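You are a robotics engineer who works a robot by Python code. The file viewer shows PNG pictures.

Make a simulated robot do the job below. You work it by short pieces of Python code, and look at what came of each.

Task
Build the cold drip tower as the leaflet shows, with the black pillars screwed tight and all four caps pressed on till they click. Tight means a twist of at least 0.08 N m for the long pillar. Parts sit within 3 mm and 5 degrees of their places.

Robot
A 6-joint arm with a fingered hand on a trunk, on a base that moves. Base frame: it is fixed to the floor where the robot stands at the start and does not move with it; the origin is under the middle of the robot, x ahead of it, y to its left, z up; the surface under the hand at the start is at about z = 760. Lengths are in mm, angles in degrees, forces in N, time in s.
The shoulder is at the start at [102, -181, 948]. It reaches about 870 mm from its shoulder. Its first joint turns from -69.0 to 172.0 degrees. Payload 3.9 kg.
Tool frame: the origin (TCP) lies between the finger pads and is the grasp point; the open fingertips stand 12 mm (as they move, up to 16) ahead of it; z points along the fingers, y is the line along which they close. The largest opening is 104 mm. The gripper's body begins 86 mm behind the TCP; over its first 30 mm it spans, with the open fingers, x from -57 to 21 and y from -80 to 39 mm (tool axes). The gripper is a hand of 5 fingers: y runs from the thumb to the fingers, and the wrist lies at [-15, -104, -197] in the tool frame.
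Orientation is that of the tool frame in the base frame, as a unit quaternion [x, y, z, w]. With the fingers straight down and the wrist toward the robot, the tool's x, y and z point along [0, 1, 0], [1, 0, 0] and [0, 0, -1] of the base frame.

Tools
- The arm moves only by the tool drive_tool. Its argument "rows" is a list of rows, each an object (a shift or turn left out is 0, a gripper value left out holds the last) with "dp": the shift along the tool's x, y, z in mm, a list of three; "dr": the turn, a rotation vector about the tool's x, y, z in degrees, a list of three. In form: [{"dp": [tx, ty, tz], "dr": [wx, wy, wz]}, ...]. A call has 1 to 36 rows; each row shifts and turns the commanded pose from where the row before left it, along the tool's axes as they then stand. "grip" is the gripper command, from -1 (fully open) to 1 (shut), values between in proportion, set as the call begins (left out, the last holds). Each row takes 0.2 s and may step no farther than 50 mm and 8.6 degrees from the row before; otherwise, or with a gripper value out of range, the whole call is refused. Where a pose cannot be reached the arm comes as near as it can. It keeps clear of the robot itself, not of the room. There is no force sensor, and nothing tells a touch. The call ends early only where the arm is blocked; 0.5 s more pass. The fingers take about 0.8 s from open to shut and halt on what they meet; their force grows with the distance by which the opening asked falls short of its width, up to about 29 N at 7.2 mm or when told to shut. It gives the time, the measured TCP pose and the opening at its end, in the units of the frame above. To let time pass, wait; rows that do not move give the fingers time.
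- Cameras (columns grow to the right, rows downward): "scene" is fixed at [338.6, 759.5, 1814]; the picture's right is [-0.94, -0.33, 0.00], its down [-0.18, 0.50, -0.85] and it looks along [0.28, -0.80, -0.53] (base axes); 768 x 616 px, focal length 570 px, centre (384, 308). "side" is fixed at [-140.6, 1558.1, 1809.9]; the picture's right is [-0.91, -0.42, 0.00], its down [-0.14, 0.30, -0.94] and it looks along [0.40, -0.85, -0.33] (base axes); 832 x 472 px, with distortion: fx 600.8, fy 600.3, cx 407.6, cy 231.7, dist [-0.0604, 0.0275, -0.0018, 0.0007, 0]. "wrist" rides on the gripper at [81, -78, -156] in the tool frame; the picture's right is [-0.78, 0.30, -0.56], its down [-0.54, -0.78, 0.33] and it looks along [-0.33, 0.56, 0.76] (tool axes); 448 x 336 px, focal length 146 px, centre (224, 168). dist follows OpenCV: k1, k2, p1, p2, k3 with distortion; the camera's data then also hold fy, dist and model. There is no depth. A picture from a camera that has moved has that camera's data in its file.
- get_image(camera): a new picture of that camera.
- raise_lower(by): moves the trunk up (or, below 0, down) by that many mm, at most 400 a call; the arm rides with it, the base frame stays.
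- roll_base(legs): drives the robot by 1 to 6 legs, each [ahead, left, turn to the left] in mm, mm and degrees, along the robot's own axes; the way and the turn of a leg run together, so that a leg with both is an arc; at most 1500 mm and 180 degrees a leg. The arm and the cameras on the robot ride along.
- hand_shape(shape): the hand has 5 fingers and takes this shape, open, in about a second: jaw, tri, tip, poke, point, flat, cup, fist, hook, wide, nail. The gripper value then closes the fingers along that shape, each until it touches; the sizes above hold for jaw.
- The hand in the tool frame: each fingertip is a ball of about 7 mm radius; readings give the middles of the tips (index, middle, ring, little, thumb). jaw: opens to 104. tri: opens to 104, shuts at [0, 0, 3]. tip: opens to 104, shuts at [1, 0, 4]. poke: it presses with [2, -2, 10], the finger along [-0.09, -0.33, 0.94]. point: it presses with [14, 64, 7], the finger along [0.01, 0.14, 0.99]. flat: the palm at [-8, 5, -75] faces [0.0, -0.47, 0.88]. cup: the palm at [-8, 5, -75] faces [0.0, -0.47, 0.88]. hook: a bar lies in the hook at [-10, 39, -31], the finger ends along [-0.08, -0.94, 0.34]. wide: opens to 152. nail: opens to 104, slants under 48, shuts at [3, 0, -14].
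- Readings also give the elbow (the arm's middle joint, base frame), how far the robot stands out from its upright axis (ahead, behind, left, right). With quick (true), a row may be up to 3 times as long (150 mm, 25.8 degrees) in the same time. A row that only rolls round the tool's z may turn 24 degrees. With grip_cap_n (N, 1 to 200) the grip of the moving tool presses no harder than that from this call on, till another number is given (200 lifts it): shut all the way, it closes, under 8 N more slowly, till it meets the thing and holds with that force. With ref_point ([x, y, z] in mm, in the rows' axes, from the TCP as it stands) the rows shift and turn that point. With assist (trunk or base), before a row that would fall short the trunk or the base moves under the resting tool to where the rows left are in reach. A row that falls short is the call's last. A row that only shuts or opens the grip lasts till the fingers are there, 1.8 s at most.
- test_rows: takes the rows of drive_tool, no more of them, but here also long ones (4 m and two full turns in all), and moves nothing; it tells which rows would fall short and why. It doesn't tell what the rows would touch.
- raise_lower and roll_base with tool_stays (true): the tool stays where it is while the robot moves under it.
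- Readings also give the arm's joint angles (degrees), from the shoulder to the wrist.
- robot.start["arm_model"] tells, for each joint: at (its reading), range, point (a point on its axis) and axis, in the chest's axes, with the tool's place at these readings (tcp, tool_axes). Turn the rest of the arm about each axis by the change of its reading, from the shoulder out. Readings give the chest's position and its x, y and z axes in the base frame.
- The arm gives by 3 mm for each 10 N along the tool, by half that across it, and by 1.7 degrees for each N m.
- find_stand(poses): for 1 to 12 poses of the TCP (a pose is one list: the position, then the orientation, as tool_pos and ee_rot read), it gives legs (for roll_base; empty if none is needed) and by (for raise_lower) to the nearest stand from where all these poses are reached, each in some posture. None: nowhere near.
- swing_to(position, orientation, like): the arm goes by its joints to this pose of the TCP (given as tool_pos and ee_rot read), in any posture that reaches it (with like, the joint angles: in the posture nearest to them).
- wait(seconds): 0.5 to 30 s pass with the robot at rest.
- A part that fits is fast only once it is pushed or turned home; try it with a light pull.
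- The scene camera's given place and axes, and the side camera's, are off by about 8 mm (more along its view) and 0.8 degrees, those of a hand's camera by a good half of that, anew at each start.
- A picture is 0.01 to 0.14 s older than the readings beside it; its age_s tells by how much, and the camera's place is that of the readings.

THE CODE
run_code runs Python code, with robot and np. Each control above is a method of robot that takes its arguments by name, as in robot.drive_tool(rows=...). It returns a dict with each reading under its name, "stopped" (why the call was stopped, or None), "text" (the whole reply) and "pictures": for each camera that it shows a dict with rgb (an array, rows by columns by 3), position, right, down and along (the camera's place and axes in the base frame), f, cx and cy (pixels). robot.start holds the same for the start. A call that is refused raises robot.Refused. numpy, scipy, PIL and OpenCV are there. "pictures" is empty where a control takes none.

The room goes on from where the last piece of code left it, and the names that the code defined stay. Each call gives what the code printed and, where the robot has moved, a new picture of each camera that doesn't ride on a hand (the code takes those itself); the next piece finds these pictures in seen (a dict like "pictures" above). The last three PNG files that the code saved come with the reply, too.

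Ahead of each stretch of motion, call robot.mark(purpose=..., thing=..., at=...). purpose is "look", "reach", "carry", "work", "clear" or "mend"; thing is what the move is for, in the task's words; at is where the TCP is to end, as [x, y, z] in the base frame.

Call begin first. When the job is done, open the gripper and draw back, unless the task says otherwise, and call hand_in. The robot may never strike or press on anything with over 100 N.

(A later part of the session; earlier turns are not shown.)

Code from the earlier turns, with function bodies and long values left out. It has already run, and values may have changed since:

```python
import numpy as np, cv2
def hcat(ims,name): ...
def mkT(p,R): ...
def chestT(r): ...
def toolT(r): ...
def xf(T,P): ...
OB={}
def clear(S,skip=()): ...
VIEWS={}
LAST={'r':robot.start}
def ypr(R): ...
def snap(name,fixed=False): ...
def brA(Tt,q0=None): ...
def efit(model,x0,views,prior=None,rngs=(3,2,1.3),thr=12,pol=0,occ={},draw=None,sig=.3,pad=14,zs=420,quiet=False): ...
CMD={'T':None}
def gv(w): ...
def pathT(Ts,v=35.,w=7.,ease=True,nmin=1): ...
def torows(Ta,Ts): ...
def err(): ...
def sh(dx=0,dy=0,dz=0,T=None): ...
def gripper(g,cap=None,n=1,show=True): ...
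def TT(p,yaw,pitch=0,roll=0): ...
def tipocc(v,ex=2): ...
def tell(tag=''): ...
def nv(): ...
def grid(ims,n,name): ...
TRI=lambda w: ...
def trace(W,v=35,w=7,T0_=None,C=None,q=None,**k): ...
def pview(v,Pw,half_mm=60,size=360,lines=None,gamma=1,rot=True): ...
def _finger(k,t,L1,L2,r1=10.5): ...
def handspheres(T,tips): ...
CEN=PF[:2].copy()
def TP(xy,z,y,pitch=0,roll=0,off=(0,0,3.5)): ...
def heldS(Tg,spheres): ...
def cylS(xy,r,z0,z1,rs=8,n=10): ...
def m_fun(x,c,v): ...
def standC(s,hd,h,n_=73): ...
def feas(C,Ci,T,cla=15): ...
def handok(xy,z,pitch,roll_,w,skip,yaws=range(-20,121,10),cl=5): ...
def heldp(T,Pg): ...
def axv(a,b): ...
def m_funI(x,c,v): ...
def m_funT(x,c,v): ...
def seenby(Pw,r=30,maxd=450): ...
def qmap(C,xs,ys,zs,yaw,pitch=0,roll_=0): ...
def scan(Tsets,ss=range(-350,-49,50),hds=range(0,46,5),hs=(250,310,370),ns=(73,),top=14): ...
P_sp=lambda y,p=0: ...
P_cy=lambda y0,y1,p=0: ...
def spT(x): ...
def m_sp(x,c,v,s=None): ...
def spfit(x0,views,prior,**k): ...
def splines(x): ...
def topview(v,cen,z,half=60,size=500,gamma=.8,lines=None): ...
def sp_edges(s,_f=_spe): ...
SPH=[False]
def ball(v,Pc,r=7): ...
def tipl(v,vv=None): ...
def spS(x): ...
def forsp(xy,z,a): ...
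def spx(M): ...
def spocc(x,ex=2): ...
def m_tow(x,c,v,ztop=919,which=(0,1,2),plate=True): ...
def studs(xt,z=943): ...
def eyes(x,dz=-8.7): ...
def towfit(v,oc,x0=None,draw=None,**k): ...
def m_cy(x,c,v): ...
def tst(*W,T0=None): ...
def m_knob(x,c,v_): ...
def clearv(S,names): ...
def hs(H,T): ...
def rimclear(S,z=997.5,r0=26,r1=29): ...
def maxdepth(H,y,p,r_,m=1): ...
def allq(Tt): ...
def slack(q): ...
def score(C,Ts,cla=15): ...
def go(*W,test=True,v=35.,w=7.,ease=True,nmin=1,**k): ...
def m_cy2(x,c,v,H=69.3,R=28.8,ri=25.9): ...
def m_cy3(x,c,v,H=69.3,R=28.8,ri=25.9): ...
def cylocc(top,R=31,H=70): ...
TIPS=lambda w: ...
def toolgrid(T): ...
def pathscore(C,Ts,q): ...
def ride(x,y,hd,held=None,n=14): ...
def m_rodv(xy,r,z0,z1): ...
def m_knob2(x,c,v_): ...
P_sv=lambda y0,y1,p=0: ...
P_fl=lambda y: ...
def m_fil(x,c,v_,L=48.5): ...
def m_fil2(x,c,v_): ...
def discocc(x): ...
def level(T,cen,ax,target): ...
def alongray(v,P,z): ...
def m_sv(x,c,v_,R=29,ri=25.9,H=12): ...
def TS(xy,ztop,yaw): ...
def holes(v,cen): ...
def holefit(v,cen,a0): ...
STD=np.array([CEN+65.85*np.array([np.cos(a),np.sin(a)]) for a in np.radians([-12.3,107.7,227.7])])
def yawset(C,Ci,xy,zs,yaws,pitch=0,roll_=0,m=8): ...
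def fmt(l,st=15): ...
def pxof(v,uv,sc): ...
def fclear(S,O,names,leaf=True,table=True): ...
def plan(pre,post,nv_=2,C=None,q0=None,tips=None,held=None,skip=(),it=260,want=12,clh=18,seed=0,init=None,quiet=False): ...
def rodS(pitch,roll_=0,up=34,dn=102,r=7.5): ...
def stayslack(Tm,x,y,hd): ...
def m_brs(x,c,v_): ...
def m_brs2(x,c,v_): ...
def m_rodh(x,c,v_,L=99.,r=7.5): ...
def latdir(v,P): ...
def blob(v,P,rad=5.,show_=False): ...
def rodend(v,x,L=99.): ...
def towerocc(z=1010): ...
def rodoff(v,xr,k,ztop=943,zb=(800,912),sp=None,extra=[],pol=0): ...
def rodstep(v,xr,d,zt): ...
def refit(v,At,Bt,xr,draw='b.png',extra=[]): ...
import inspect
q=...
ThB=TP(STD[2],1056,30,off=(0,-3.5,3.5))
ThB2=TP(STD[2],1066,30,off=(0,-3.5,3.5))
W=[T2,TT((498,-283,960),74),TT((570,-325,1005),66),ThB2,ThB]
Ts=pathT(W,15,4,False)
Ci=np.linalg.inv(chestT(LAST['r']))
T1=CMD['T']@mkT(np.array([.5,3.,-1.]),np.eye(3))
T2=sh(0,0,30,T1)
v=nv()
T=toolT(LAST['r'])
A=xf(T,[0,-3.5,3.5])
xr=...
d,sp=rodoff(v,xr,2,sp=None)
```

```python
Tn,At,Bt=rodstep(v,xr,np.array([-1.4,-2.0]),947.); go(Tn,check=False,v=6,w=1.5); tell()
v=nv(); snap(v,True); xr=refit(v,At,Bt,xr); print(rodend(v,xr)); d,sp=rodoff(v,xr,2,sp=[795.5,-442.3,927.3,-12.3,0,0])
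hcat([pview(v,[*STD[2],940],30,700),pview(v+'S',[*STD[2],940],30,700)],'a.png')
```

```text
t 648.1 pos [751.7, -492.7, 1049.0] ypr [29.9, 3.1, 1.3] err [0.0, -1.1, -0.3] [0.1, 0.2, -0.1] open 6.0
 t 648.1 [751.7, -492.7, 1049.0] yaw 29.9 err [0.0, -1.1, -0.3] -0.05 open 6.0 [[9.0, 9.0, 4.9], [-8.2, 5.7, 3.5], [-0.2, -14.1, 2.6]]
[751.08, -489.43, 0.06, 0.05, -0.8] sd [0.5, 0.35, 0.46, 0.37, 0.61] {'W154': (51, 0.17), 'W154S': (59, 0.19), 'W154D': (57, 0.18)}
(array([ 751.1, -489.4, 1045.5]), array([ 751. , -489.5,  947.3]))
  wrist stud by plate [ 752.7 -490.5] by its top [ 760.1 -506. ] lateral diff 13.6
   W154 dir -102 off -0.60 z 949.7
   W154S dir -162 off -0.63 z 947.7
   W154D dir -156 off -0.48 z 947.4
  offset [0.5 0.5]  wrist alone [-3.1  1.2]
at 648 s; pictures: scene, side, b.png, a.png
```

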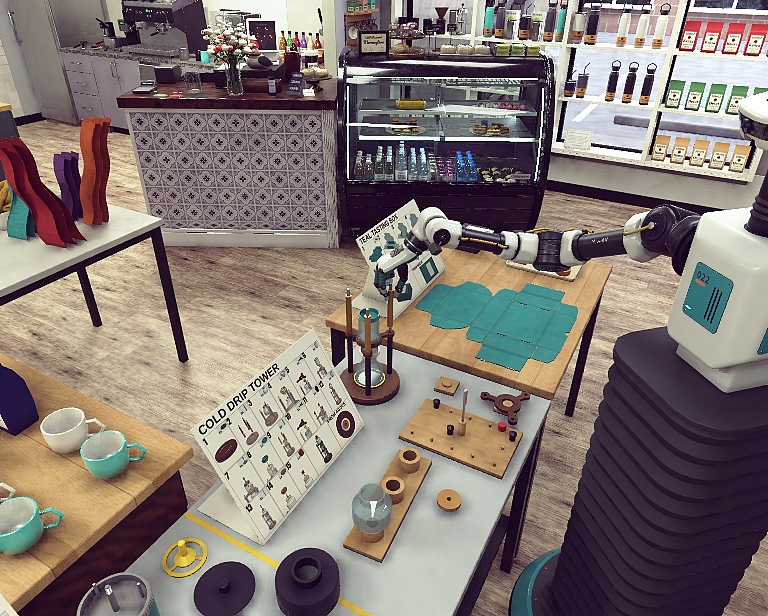

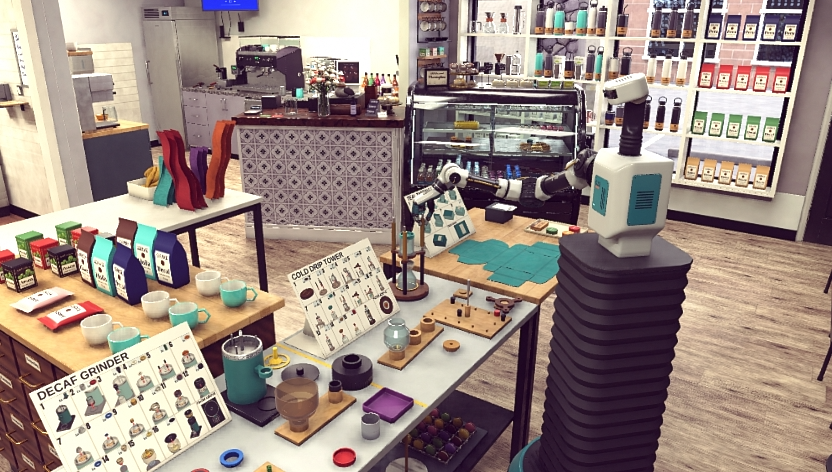

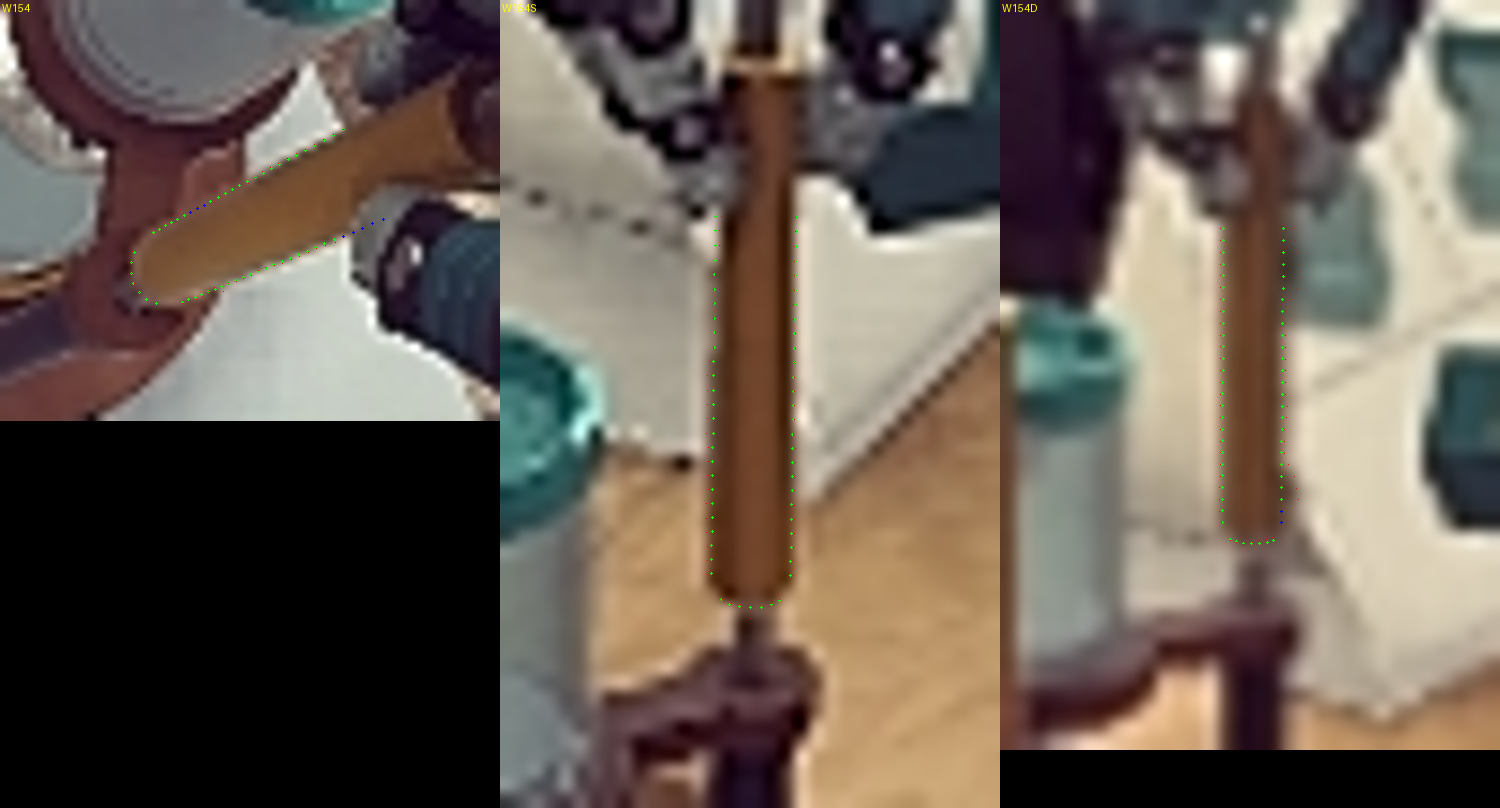

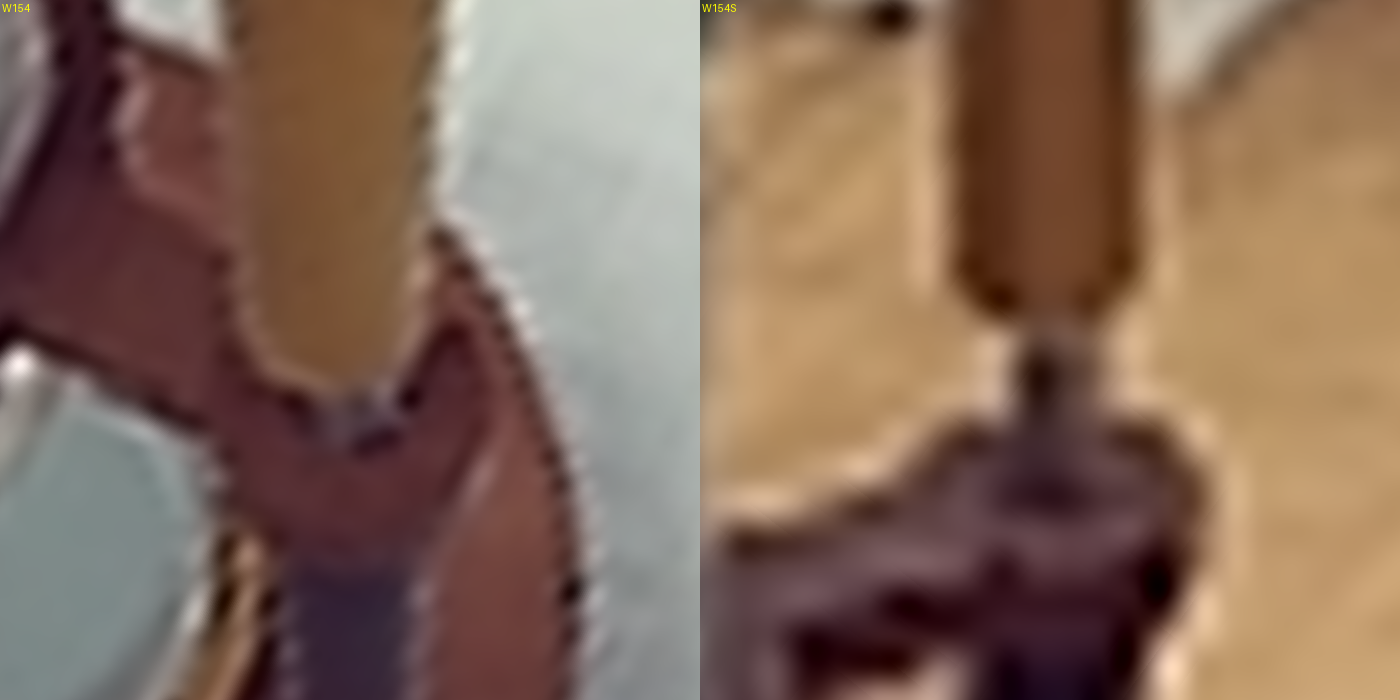

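```python
go(sh(-.4,-.8,-2),sh(-.4,-.8,-12),check=False,v=4); tell(); print('bottom',xf(toolT(LAST['r']),Bt).round(1))
if err()[0][2]<1.6:
    go(sh(0,0,-12),check=False,v=5); tell(); print('bottom',xf(toolT(LAST['r']),Bt).round(1))
v=nv(); snap(v,True); xr=refit(v,At,Bt,xr); print(rodend(v,xr))
```

```text
t 649.4 pos [752.4, -494.0, 1037.0] ypr [29.9, 3.1, 1.4] err [1.1, -1.6, -0.3] [0.2, 0.3, -0.0] open 5.8
 t 649.4 [752.4, -494.0, 1037.0] yaw 29.9 err [1.1, -1.6, -0.3] -0.05 open 5.8 [[9.2, 10.6, 5.0], [-8.4, 5.3, 2.4], [0.9, -14.1, 2.4]]
bottom [ 751.6 -492.2  935.3]
t 650.5 pos [750.6, -493.2, 1026.5] ypr [29.9, 3.2, 1.3] err [-0.7, -0.8, 1.2] [0.2, 0.1, -0.1] open 5.8
 t 650.5 [750.6, -493.2, 1026.5] yaw 29.9 err [-0.7, -0.8, 1.2] -0.05 open 5.8 [[9.2, 10.6, 5.0], [-9.2, 6.4, 2.9], [0.9, -14.1, 2.4]]
bottom [ 750.1 -491.3  924.8]
[748.99, -490.58, -1.03, -0.02, -1.27] sd [0.51, 0.38, 0.5, 0.41, 1.05] {'W155': (53, 0.27), 'W155S': (59, 0.16), 'W155D': (53, 0.18)}
(array([ 749. , -490.6, 1023. ]), array([ 750.7, -490.6,  925.3]))
at 651 s; pictures: scene, side, b.png
```

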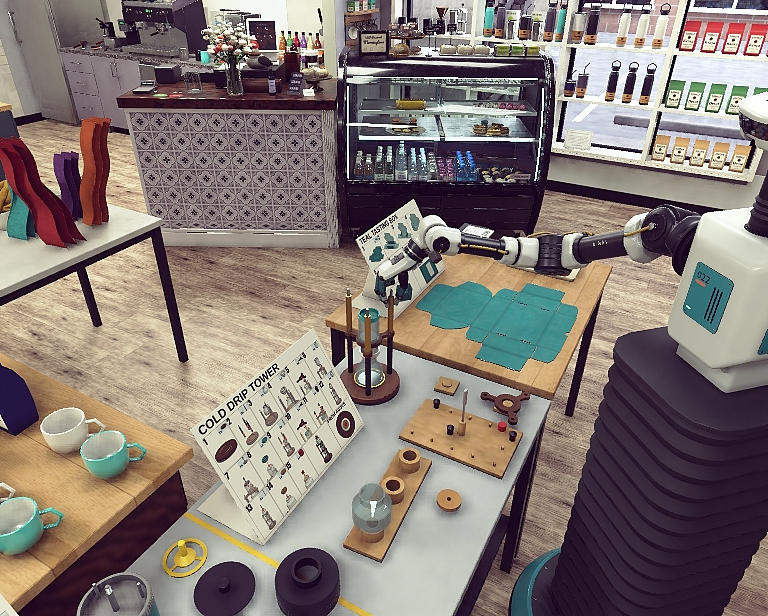

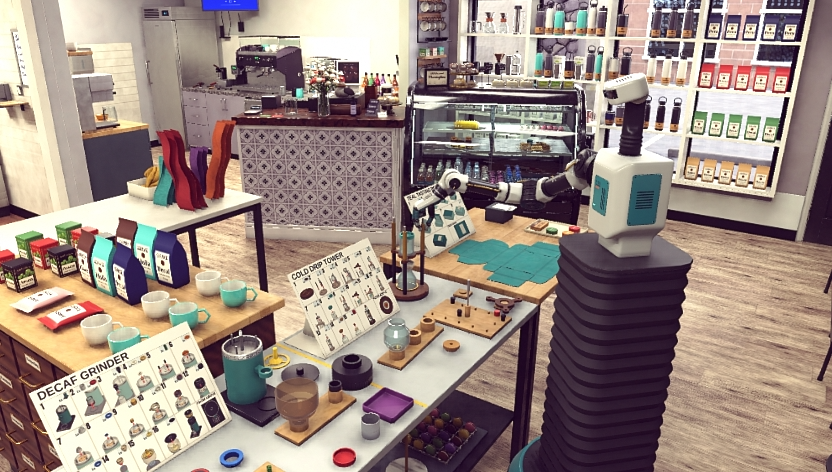

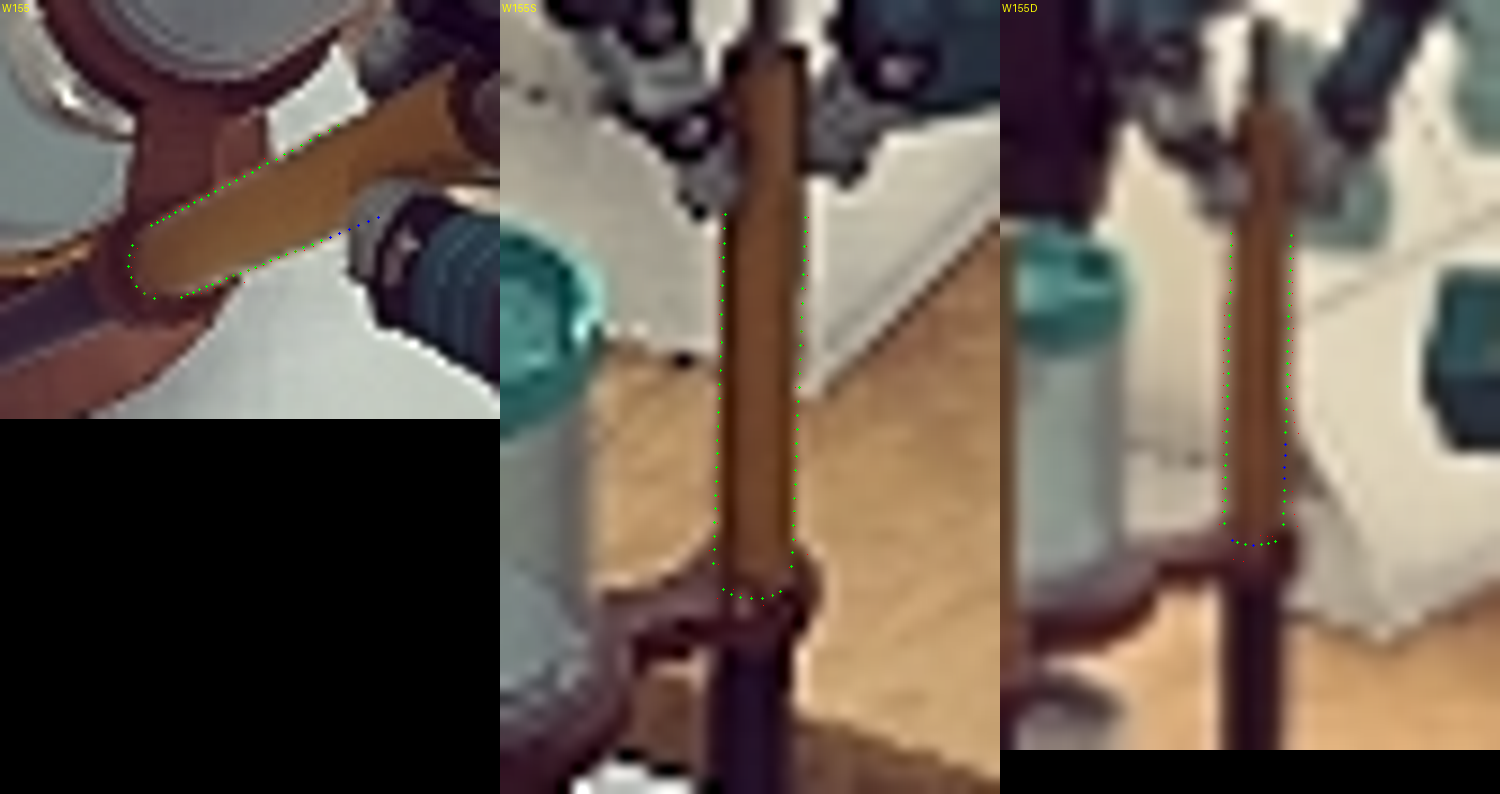

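```python
OB['bB']=[751.0,-490.6,7.5,1040.]; OB['bBs']=[751.0,-490.6,4.,1064.]
import time; t0=time.time()
SP2=(401.3,-480.8)
pick={y:[TT((*SP2,z),y) for z in (781,815)] for y in (26.4,74.4,-45.6,146.4)}
place={y:[TT((*CEN,z),y) for z in (1050,1090)] for y in (23.7,71.7,-48.3,143.7)}
for pa,pl in (((26.4,146.4),(23.7,143.7)),((74.4,-45.6),(71.7,-48.3))):
    print(pa); o=scan([[pick[y] for y in pa],[place[y] for y in pl]],ss=range(-550,-149,50),hds=range(-10,51,10),hs=(310,370),ns=(73,30),top=8); print(time.time()-t0)
```

```text
(26.4, 146.4)
(31, 73, -450, 50, 370, [(30, 142), (33, 137)])
(28, 30, -450, 50, 370, [(28, 139), (27, 137)])
(27, 30, -400, 50, 370, [(27, 137), (28, 137)])
(27, 30, -300, 40, 370, [(27, 131), (31, 137)])
(26, 73, -350, 40, 370, [(25, 136), (36, 137)])
(25, 73, -300, 40, 370, [(25, 134), (27, 137)])
(24, 73, -500, 50, 310, [(24, 144), (31, 136)])
(24, 73, -500, 50, 370, [(23, 142), (38, 137)])
16.570651531219482
(74.4, -45.6)
(23, 30, -300, 50, 370, [(24, 131), (23, 126)])
(21, 73, -200, 30, 370, [(21, 123), (24, 125)])
(21, 73, -150, 20, 370, [(23, 120), (21, 126)])
(21, 30, -250, 40, 370, [(24, 127), (20, 125)])
(19, 73, -300, 30, 370, [(21, 150), (19, 125)])
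(18, 73, -450, 50, 370, [(20, 161), (18, 126)])
(18, 73, -250, 40, 370, [(18, 127), (18, 125)])
(18, 73, -150, 30, 370, [(18, 127), (24, 125)])
34.21868133544922
at 651 s; pictures: none, as the robot has not moved
```

```python
C=chestT(LAST['r']); Ci=np.linalg.inv(C)
for y in pick: print('pick',y,score(C,pick[y]),[None if (q:=brA(Ci@T)) is None else q.round().astype(int).tolist() for T in pick[y]])
for y in place: print('place',y,score(C,place[y]),[None if (q:=brA(Ci@T)) is None else q.round().astype(int).tolist() for T in place[y]])
def slmap(z,yaw,xs=range(380,801,40),ys=range(-560,-279,40),pitch=0):
    print('z',z,'yaw',yaw); print('     '+''.join('%5d'%y for y in ys))
    for x_ in xs: print('%5d'%x_+''.join('%5s'%('.' if (q:=brA(Ci@TT((x_,y,z),yaw,pitch))) is None or q[5]>0 else int(slack(q))) for y in ys))
for z,yaw in ((830,26),(950,26),(1080,26),(830,72),(950,72),(1080,72)): slmap(z,yaw)
```

```text
pick 26.4 (np.float64(14.971440100612153), np.float64(156.04583658270406)) [[-42, 29, 0, 108, 2, -30, 34], [-47, 36, 0, 114, -1, -33, 43]]
pick 74.4 (np.float64(8.073466285141674), np.float64(151.6457616299374)) [[-40, 50, 0, 107, 71, -31, -46], [-47, 60, 0, 113, 69, -23, -35]]
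pick -45.6 (np.float64(10.358495047665546), np.float64(122.49263880973862)) [[-26, 7, 0, 103, -31, -74, 92], [-27, 8, 0, 110, -30, -80, 89]]
pick 146.4 (np.float64(21.766086234851173), np.float64(132.44515959461344)) [[-12, 40, 0, 91, 74, -93, -113], [-15, 46, 0, 98, 80, -92, -108]]
place 23.7 (np.float64(37.803002026467325), np.float64(136.84823849407022)) [[42, 39, 0, 62, 34, -72, -7], [45, 40, 0, 65, 34, -77, -6]]
place 71.7 (-99, 0) [None, None]
place -48.3 (np.float64(20.33828935120323), np.float64(125.90837673064175)) [[54, 24, 0, 43, -20, -83, 65], [56, 24, 0, 46, -20, -88, 62]]
place 143.7 (-99, 0) [None, None]
z 830 yaw 26
      -560 -520 -480 -440 -400 -360 -320 -280
  380    .    5   14   16   16    6   -2  -10
  420    .    8   19   20   19   12    3   -4
  460   -2    9   20   24   24   17    8    1
  500    1   12   21   29   29   20   12    5
  540    6   15   23   30   30   23   16    9
  580   11   18   25   31   31   24   18   12
  620   17   22   27   32   31   25   20   14
  660   22   26   29   32   31   26   21   16
  700   27   28   30   32   31   26   21   17
  740    8   18   22   24   24   22   18   11
  780    .    .    .    .    .    .    .    .
z 950 yaw 26
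      -560 -520 -480 -440 -400 -360 -320 -280
  380    .    .    .    .   -5   -4   -6  -18
  420    .    .    .    .    0    0    3   -8
  460    .    .    .    .    4    5    8    0
  500    .    .    .    .    9   11   13    7
  540    .    .    .    .   16   17   20   12
  580    .    .    .   19   23   25   24   16
  620    .    .   12   26   31   33   26   18
  660    0   13   23   32   40   34   26   20
  700   16   23   29   36   39   32   26   20
  740   25   30   35   40   37   31   26   21
  780   23   29   32   33   33   30   25   21
z 1080 yaw 26
      -560 -520 -480 -440 -400 -360 -320 -280
  380    .    .    .    .    .    .    .    .
  420    .    .    .    .    .    .    .  -12
  460    .    .    .    .    .    .   -5    0
  500    .    .    .    .    .    .    0    5
  540    .    .    .    .    .    3    7    9
  580    .    .    .    .    .   12   15   13
  620    .    .    .    .   16   21   19   17
  660    .    .    .    9   27   27   22   21
  700    .    .   12   24   33   28   26   23
  740   10   17   24   32   33   31   29   23
  780   23   27   32   37   36   34   28   23
z 830 yaw 72
      -560 -520 -480 -440 -400 -360 -320 -280
  380    .    .    0   15   16   16   17   10
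  420    .    .    4   18   21   21   22   15
  460   -2    2   12   23   27   27   26   18
  500    6   13   21   29   34   34   28   21
  540   14   19   25   32   39   36   29   22
  580   21   25   29   35   41   35   29   23
  620   27   30   33   38   39   34   29   24
  660    .   20   28   32   34   33   28   24
  700    .    .    .    .    .    0    .    .
  740    .    .    .    .    .    .    .    .
  780    .    .    .    .    .    .    .    .
z 950 yaw 72
      -560 -520 -480 -440 -400 -360 -320 -280
  380    .    .    .    .    .   -1   -1    0
  420    .    .    .    .    .    3    3    6
  460    .    .    .    .    .    9   10   12
  500    .    .    .    .    .   16   17   19
  540    .    .    .    .   14   24   25   27
  580    .    .   -3   11   23   33   34   30
  620    2    7   14   21   29   37   37   30
  660   16   19   23   29   35   38   35   29
  700   23   27   30   34   37   36   33   28
  740    .    .    .   13   18   19   18   14
  780    .    .    .    .    .    .    .    .
z 1080 yaw 72
      -560 -520 -480 -440 -400 -360 -320 -280
  380    .    .    .    .    .    .    .    .
  420    .    .    .    .    .    .    .    .
  460    .    .    .    .    .    .    .    0
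  500    .    .    .    .    .    .    5    8
  540    .    .    .    .    .    .   14   16
  580    .    .    .    .    .   15   24   21
  620    .    .    .  -27   13   25   25   20
  660   -8  -33    7   16   24   27   23   20
  700   14   17   21   26   25   23   22   21
  740   12   21   22   23   23   23   23   24
  780    .    .    .    .    .    0    .    .
at 651 s; pictures: none, as the robot has not moved
```

```python
for k,(kind,p) in VIEWS.items():
    if kind=='W' and 'T' in p and p['T'][2,3]<830 and p['T'][1,3]<-440: print(k,p['T'][:3,3].round(1),ypr(p['T'][:3,:3]).round(1),[p['tips'][i] for i in (0,1,4)])
print(seenby([401,-481,770],45,450))
```

```text
W103 [ 582.9 -514.   777.1] [26.3 -0.2  0.5] [array([ 8.5, 51.2,  4.7]), array([-7.8, 50.7,  3.9]), array([ -0.3, -52. ,   3.2])]
W104 [ 582.6 -512.4  778.5] [26.2 -0.1  0.4] [array([ 8.8, 43.9,  5. ]), array([-9. , 34. ,  4.2]), array([ -0.3, -42.8,   3.4])]
W105 [ 585.3 -512.6  779.9] [26.1 -0.   0.5] [array([ 9.2, 46.7,  3.7]), array([-9.3, 47.3,  4.2]), array([  0.5, -48.8,   3.5])]
W106 [ 584.8 -512.9  780.3] [26.1 -0.   0.5] [array([ 8.8, 43.2,  3.9]), array([-9.3, 34.5,  3.8]), array([ -0.8, -46.6,   3.2])]
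W107 [ 584.  -511.6  789.9] [26.1 -0.1  0.4] [array([ 8.8, 36.8,  4. ]), array([-8.3, 35. ,  4.4]), array([  1.2, -43. ,   2.5])]
[('W118', 425, 76, 100, ''), ('W119', 414, 50, 50, ''), ('W120', 347, 41, 51, ''), ('W121', 332, 38, 51, ''), ('W122', 348, 41, 51, '')]
at 651 s; pictures: none, as the robot has not moved
```

```python
ims=[pview(w,[600,-505,772],55,500) for w in ('W103','W105','W106','W107')]
ims+=[pview(w,[585,-512,765],55,500) for w in ('W153','W150')]
grid(ims,3,'a.png')
print(seenby([585,-512,765],45,500))
hcat([pview(v+'S',[585,-512,765],60,500),pview(v+'S',[401,-481,770],90,500),pview(v+'D',[401,-481,770],90,500)],'b.png')
```

```text
[('W34', 313, 77, -13, ''), ('W37', 389, 47, 21, 'occ'), ('W38', 388, 47, 20, 'occ'), ('W39', 389, 47, 20, 'occ'), ('W40', 389, 47, 20, 'occ'), ('W41', 391, 47, 19, 'occ'), ('W42', 391, 47, 18, 'occ'), ('W43', 391, 47, 18, 'occ'), ('W44', 391, 47, 19, 'occ'), ('W45', 390, 47, 19, 'occ'), ('W46', 354, 54, 38, ''), ('W47', 389, 47, 19, 'occ'), ('W52', 440, 40, 43, 'occ'), ('W53', 439, 40, 41, 'occ'), ('W54', 440, 40, 41, 'occ'), ('W55', 440, 40, 41, 'occ'), ('W56', 441, 40, 41, 'occ'), ('W57', 439, 40, 41, 'occ'), ('W58', 439, 40, 41, 'occ'), ('W59', 439, 40, 41, 'occ'), ('W60', 439, 40, 41, 'occ'), ('W61', 439, 40, 41, 'occ'), ('W63', 406, 44, 54, ''), ('W64', 359, 58, 56, 'occ'), ('W65', 359, 58, 56, 'occ'), ('W66', 359, 58, 56, 'occ'), ('W67', 367, 57, 57, 'occ'), ('W68', 375, 55, 58, 'occ'), ('W69', 382, 53, 57, 'occ'), ('W70', 381, 53, 57, 'occ'), ('W71', 355, 58, 56, 'occ'), ('W72', 355, 58, 56, 'occ'), ('W73', 367, 56, 57, 'occ'), ('W74', 380, 53, 57, 'occ'), ('W75', 380, 53, 56, 'occ'), ('W78', 324, 69, 37, 'occ'), ('W79', 337, 65, 40, 'occ'), ('W80', 336, 65, 40, 'occ'), ('W102', 250, 63, 160, ''), ('W103', 197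, 56, 161, ''), ('W104', 199, 57, 159, ''), ('W105', 200, 57, 160, ''), ('W106', 200, 57, 160, ''), ('W107', 207, 59, 160, ''), ('W118', 482, 60, 147, ''), ('W119', 401, 54, 94, ''), ('W120', 332, 45, 95, ''), ('W121', 317, 42, 95, ''), ('W122', 334, 45, 95, ''), ('W153', 454, 79, 37, ''), ('W154', 441, 80, 36, ''), ('W155', 418, 80, 36, '')]
at 651 s; pictures: a.png, b.png
```

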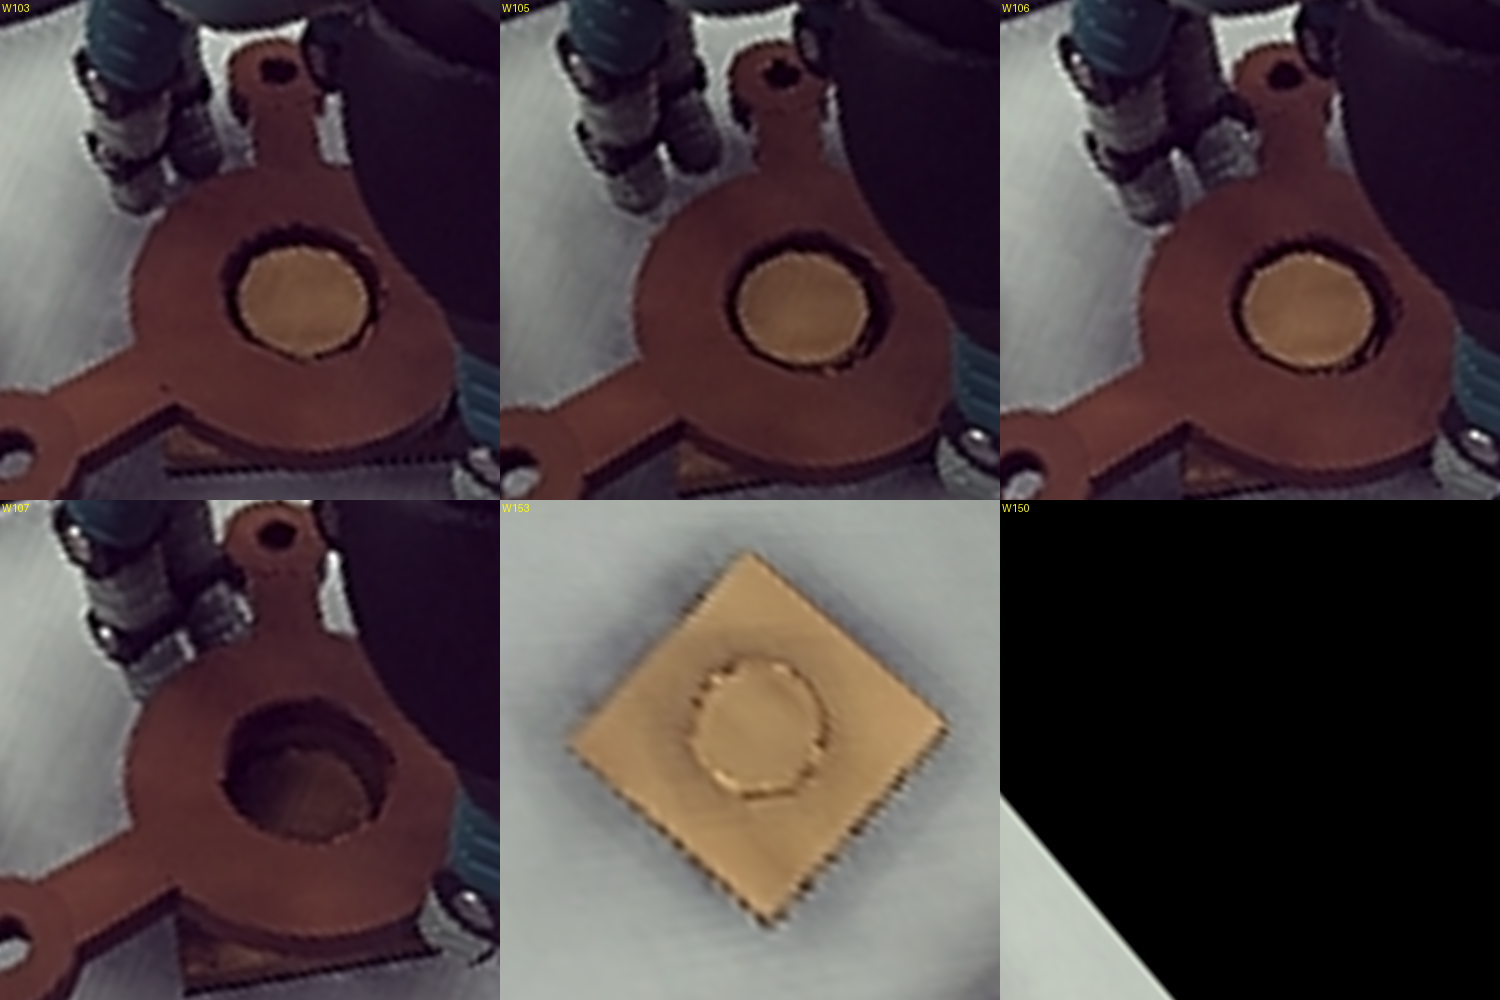

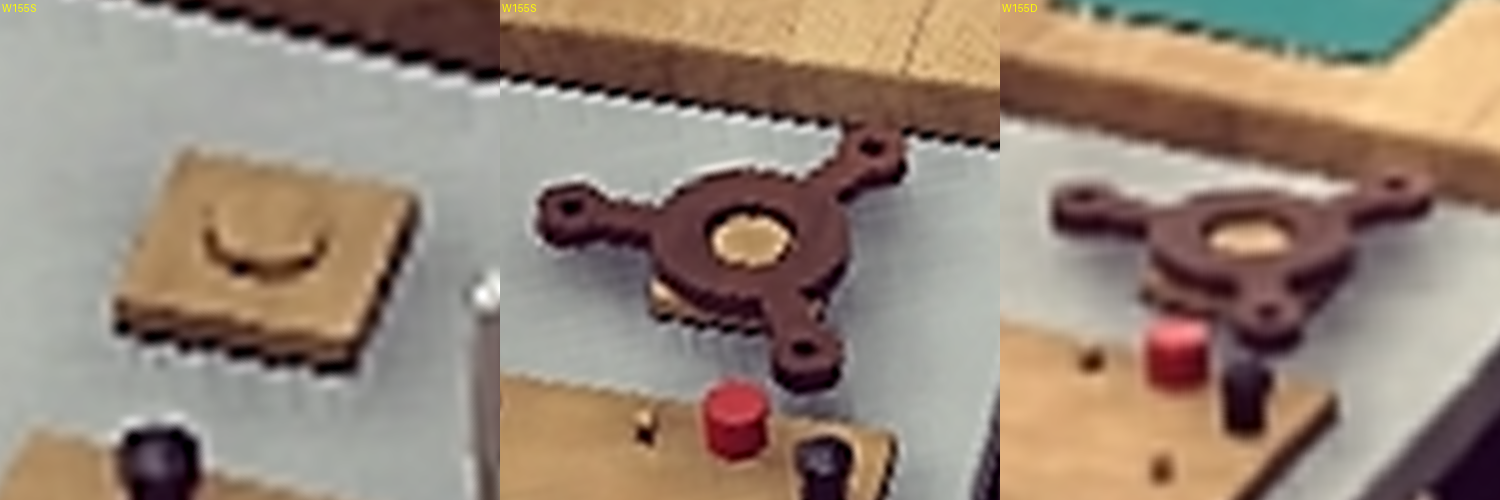

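```python
C=chestT(LAST['r']); Ci=np.linalg.inv(C)
OB['sp2']=[*SP2,36.,779.]
for k,e in enumerate(eyes([*SP2,778.5,-9.55,0,0],0)): OB['sp2e%d'%k]=[e[0],e[1],13.,779.]
print([ (z,round(slack(brA(Ci@TT((*SP2,z),74.4))))) for z in (778,790,800,806,815,825)])
Tup=sh(0,0,66); Th=TT((*SP2,806),74.4)
W1=plan([Tup],[Th],nv_=3,tips=TRI(88),init=[(680,-450,1070,35),(600,-420,930,55),(490,-450,840,70)],want=12,it=350,skip=('bBs',))
trace(W1,tips=TRI(88),skip=('bB','bBs'))
Tg=TT((*SP2,778.5),74.4); SinT=np.linalg.inv(Tg)@spT([*SP2,778.5,-9.55,0,0]); HS=spS([*SP2,778.5,-9.55,0,0]); HS[:,:3]=xf(np.linalg.inv(Tg),HS[:,:3])
sk=('sp2','sp2e0','sp2e1','sp2e2')
W2=plan([Tg,sh(0,0,24,Tg)],[TT((*CEN,1098),-48.3),TT((*CEN,1086),-48.3)],nv_=3,tips=TRI(72),held=HS,skip=sk,init=[(500,-465,840,45),(600,-440,950,10),(690,-440,1090,-25)],want=12,it=400)
trace(W2[1:],T0_=Tg,q=brA(Ci@Tg),tips=TRI(72),held=HS,skip=sk)
```

```text
[(778, 16), (790, 14), (800, 12), (806, 11), (815, 8), (825, 4)]
plan [[741, -493, 1084, 31], [633, -458, 972, 63], [503, -447, 866, 54]] [np.float64(17.5), np.float64(10.7), (18.0, 'bB'), np.int64(13)]
sim: n 18 ik True margin 21 elbow 79 arm 134 bBs hand 20 sp2  qend [-45.0, 57.0, 0.0, 112.0, 70.0, -26.0, -38.0]
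   [(55, 78, -63), (61, 85, -66), (66, 90, -57), (65, 90, -56), (67, 97, -48), (66, 106, -35), (59, 111, -32), (54, 112, -29), (56, 111, -25)]
plan [[550, -465, 874, 35], [591, -448, 932, 20], [712, -443, 1081, -19]] [np.float64(21.8), np.float64(11.9), (18.1, 'red'), np.int64(16)]
sim: n 21 ik True margin 19 elbow 46 arm 159 bAs hand 19 bBs held 10 bCs qend [56.0, 24.0, 0.0, 46.0, -20.0, -87.0, 63.0]
   [(53, 109, -28), (62, 112, -21), (57, 109, -27), (53, 107, -37), (52, 109, -50), (52, 110, -65), (47, 107, -81), (38, 96, -93), (30, 80, -95), (26, 60, -92), (24, 45, -87)]
at 651 s; pictures: none, as the robot has not moved
```

```python
W1=[TT((715,-478,1075),35),TT((633,-452,972),50),TT((503,-447,866),62),Th]
Ts=pathT([Tup]+W1,15,4,False); sl=[round(slack(brA(Ci@T))) for T in Ts]; print(sl); assert min(sl)>6
robot.mark(purpose='clear',thing='brass pillar',at=Tup[:3,3].round(1).tolist())
gripper(gv(38),show=False); tell('open')
go(Tup,skip=('bB','bBs'),v=35,ease=False)
robot.mark(purpose='reach',thing='second spider',at=[*SP2,778.5])
go(*W1,grip=gv(88),tips=TRI(88),v=38); tell('hover')
v=nv(); snap(v,True); SPH[0]=True
x=spfit([*SP2,778.5,-9.55,0,0],[v],[4,4,1,2,.1,.1],occ={v:tipocc(v)},draw='b.png')
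hcat([pview(v+'S',[800,-440,990],110,700),pview(v+'D',[800,-440,990],110,700)],'a.png')
```

```text
[20, 20, 18, 16, 15, 14, 14, 14, 14, 15, 15, 15, 15, 14, 14, 14, 15, 15, 16, 16, 17, 18, 19, 19, 18, 17, 16, 15, 14, 13, 12, 11]
open t 652.1 [751.7, -493.7, 1025.2] yaw 29.9 err [0.4, -1.3, -0.1] -0.05 open 38.0 [[8.9, 25.5, 4.4], [-9.1, 26.1, 4.5], [-0.4, -27.2, 3.1]]
sim: n 2 ik True margin 46 elbow 80 arm 167 bBs hand 40 cylT  qend [23.0, 59.0, 0.0, 82.0, 59.0, -69.0, -2.0]
t 653.0 pos [751.2, -493.5, 1090.9] ypr [29.9, 3.1, 1.3] err [-0.1, -1.1, -0.4] [0.1, 0.2, -0.1] open 37.9
sim: n 14 ik True margin 21 elbow 86 arm 141 bBs hand 19 bBs  qend [-45.0, 57.0, 0.0, 112.0, 70.0, -26.0, -38.0]
t 657.2 pos [400.8, -482.8, 807.1] ypr [74.1, -0.1, -0.0] err [-0.5, -2.0, 1.1] [-0.1, 0.0, -0.3] open 88.6
hover t 657.2 [400.8, -482.8, 807.1] yaw 74.1 err [-0.5, -2.0, 1.1] -0.27 open 88.6 [[8.7, 51.1, 4.2], [-7.8, 50.1, 4.3], [-1.0, -51.7, 3.5]]
[400.87, -481.61, 779.54, -9.47, -0.02, 0.02] sd [0.18, 0.16, 0.39, 0.14, 0.15, 0.15] {'W156': (113, 0.17)}
at 657 s; pictures: scene, side, b.png, a.png
```

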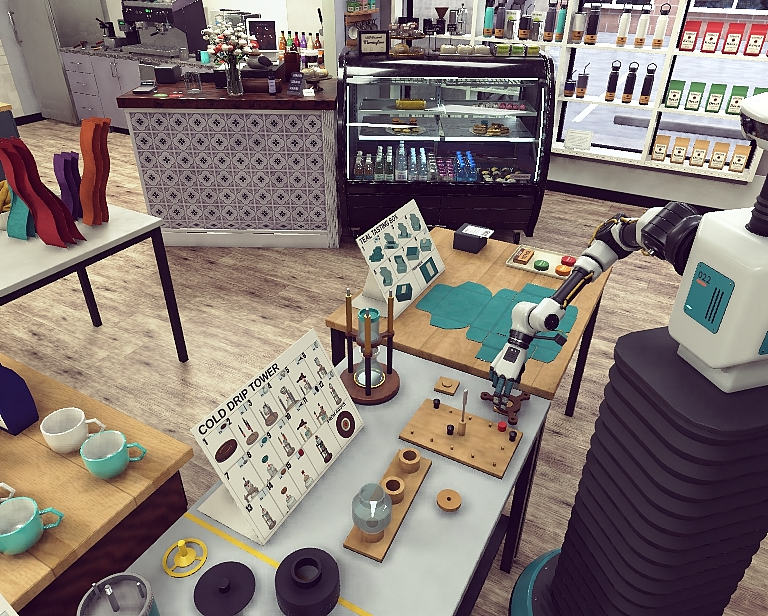

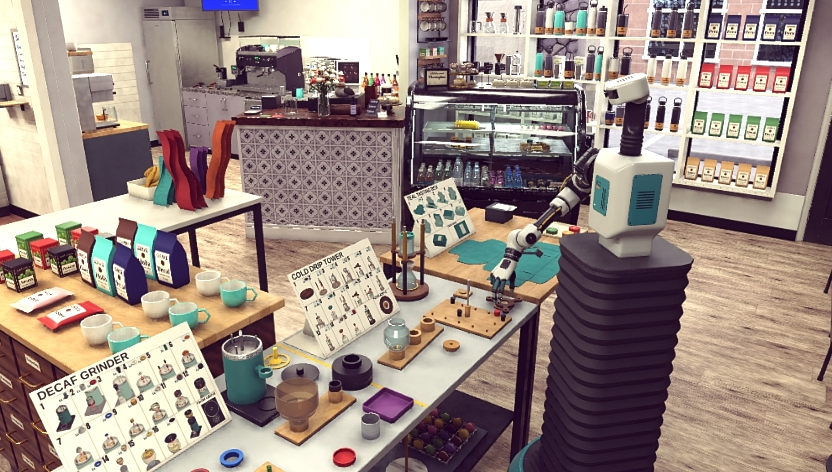

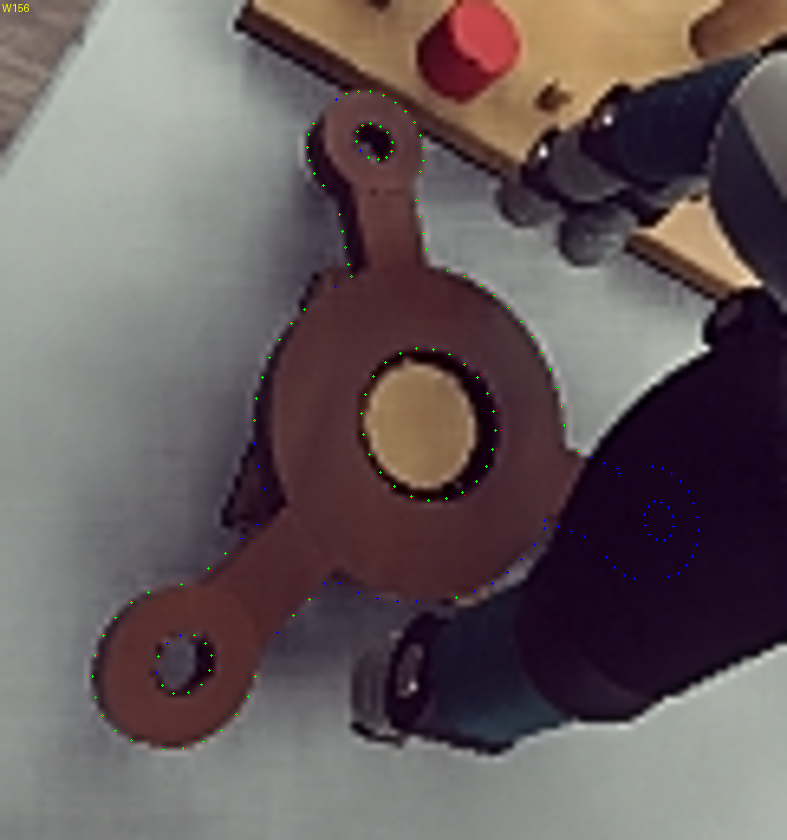

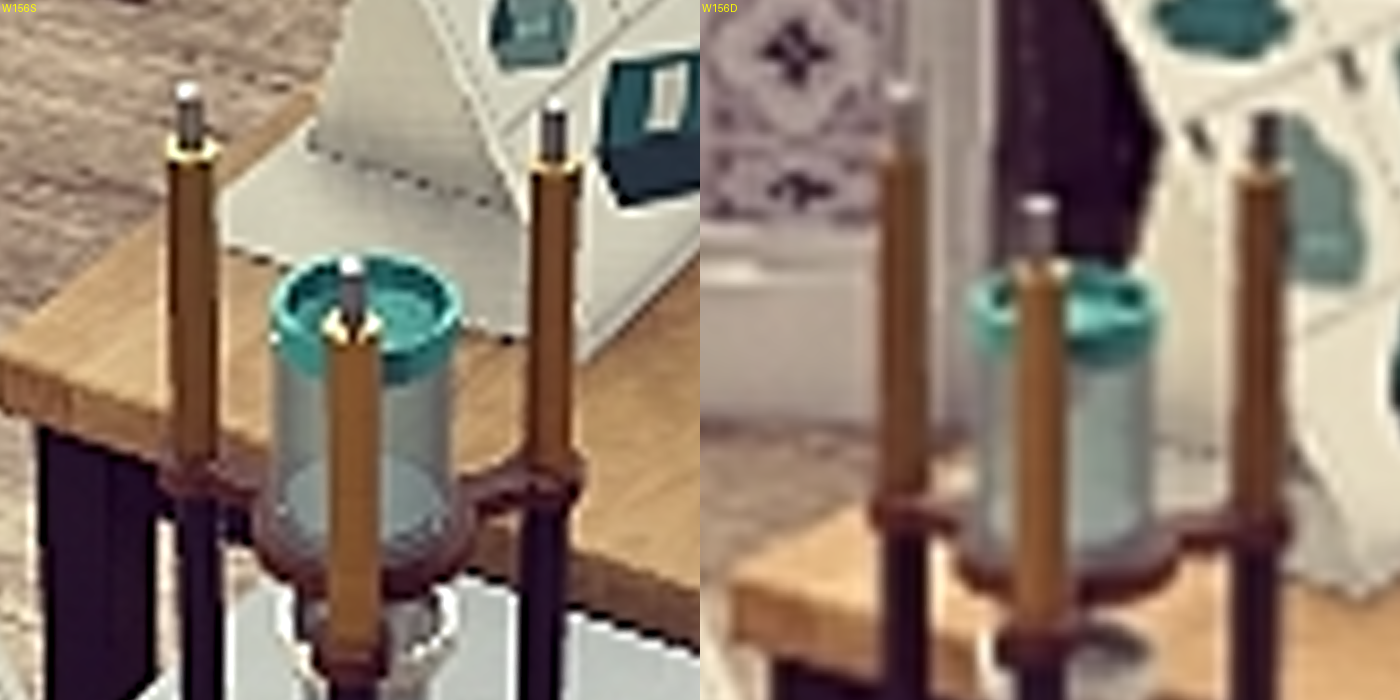

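```python
Tg=TP((401.1,-481.0),775.3,74.5,off=(0,-2,3.5)); print(Tg[:3,3])
go(Tg,skip=sk,v=15,minc=0); tell('down')
v=nv(); snap(v); x=spfit(x,[v],[3,3,1,2,.1,.1],occ={v:tipocc(v)}); p=xf(np.linalg.inv(toolT(LAST['r'])),x[:3]); print('in tool',p.round(1))
assert abs(p[0])<2.5 and abs(p[1]+2)<3 and abs(p[2])<2.5
gripper(1,12,show=False); tell('grip')
v=nv(); snap(v); x=spfit(x,[v],[3,3,1,2,1,1],occ={v:tipocc(v)},draw='b.png'); p=xf(np.linalg.inv(toolT(LAST['r'])),x[:3]); print('in tool',p.round(1))
```

```text
[ 401.6 -479.1  778.8]
sim: n 4 ik True margin 22 elbow 106 arm 148 sp2e2 hand 10 table  qend [-39.0, 50.0, 0.0, 106.0, 72.0, -32.0, -47.0]
t 658.3 pos [400.1, -480.2, 779.3] ypr [74.6, -0.1, 0.1] err [-1.5, -1.1, 0.5] [-0.1, 0.1, 0.1] open 88.6
down t 658.3 [400.1, -480.2, 779.3] yaw 74.6 err [-1.5, -1.1, 0.5] 0.10 open 88.6 [[8.7, 51.1, 4.2], [-7.8, 50.1, 4.3], [-1.0, -51.7, 3.5]]
[401.07, -480.01, 778.65, -9.62, -0.03, 0.12] sd [0.16, 0.15, 0.34, 0.14, 0.14, 0.24] {'W157': (113, 0.15)}
in tool [-0.9  0.4  0.6]
grip t 660.1 [400.1, -480.4, 779.3] yaw 74.6 err [-1.5, -1.3, 0.5] 0.10 open 63.7 [[8.5, 39.2, 3.7], [-9.2, 38.5, 3.6], [-0.1, -40.8, 3.2]]
[401.49, -480.21, 779.32, -9.48, 0.06, 0.83] sd [0.22, 0.16, 0.54, 0.22, 0.53, 0.57] {'W158': (112, 0.18)}
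in tool [-1.3  0.6 -0. ]
at 660 s; pictures: scene, side, b.png
```

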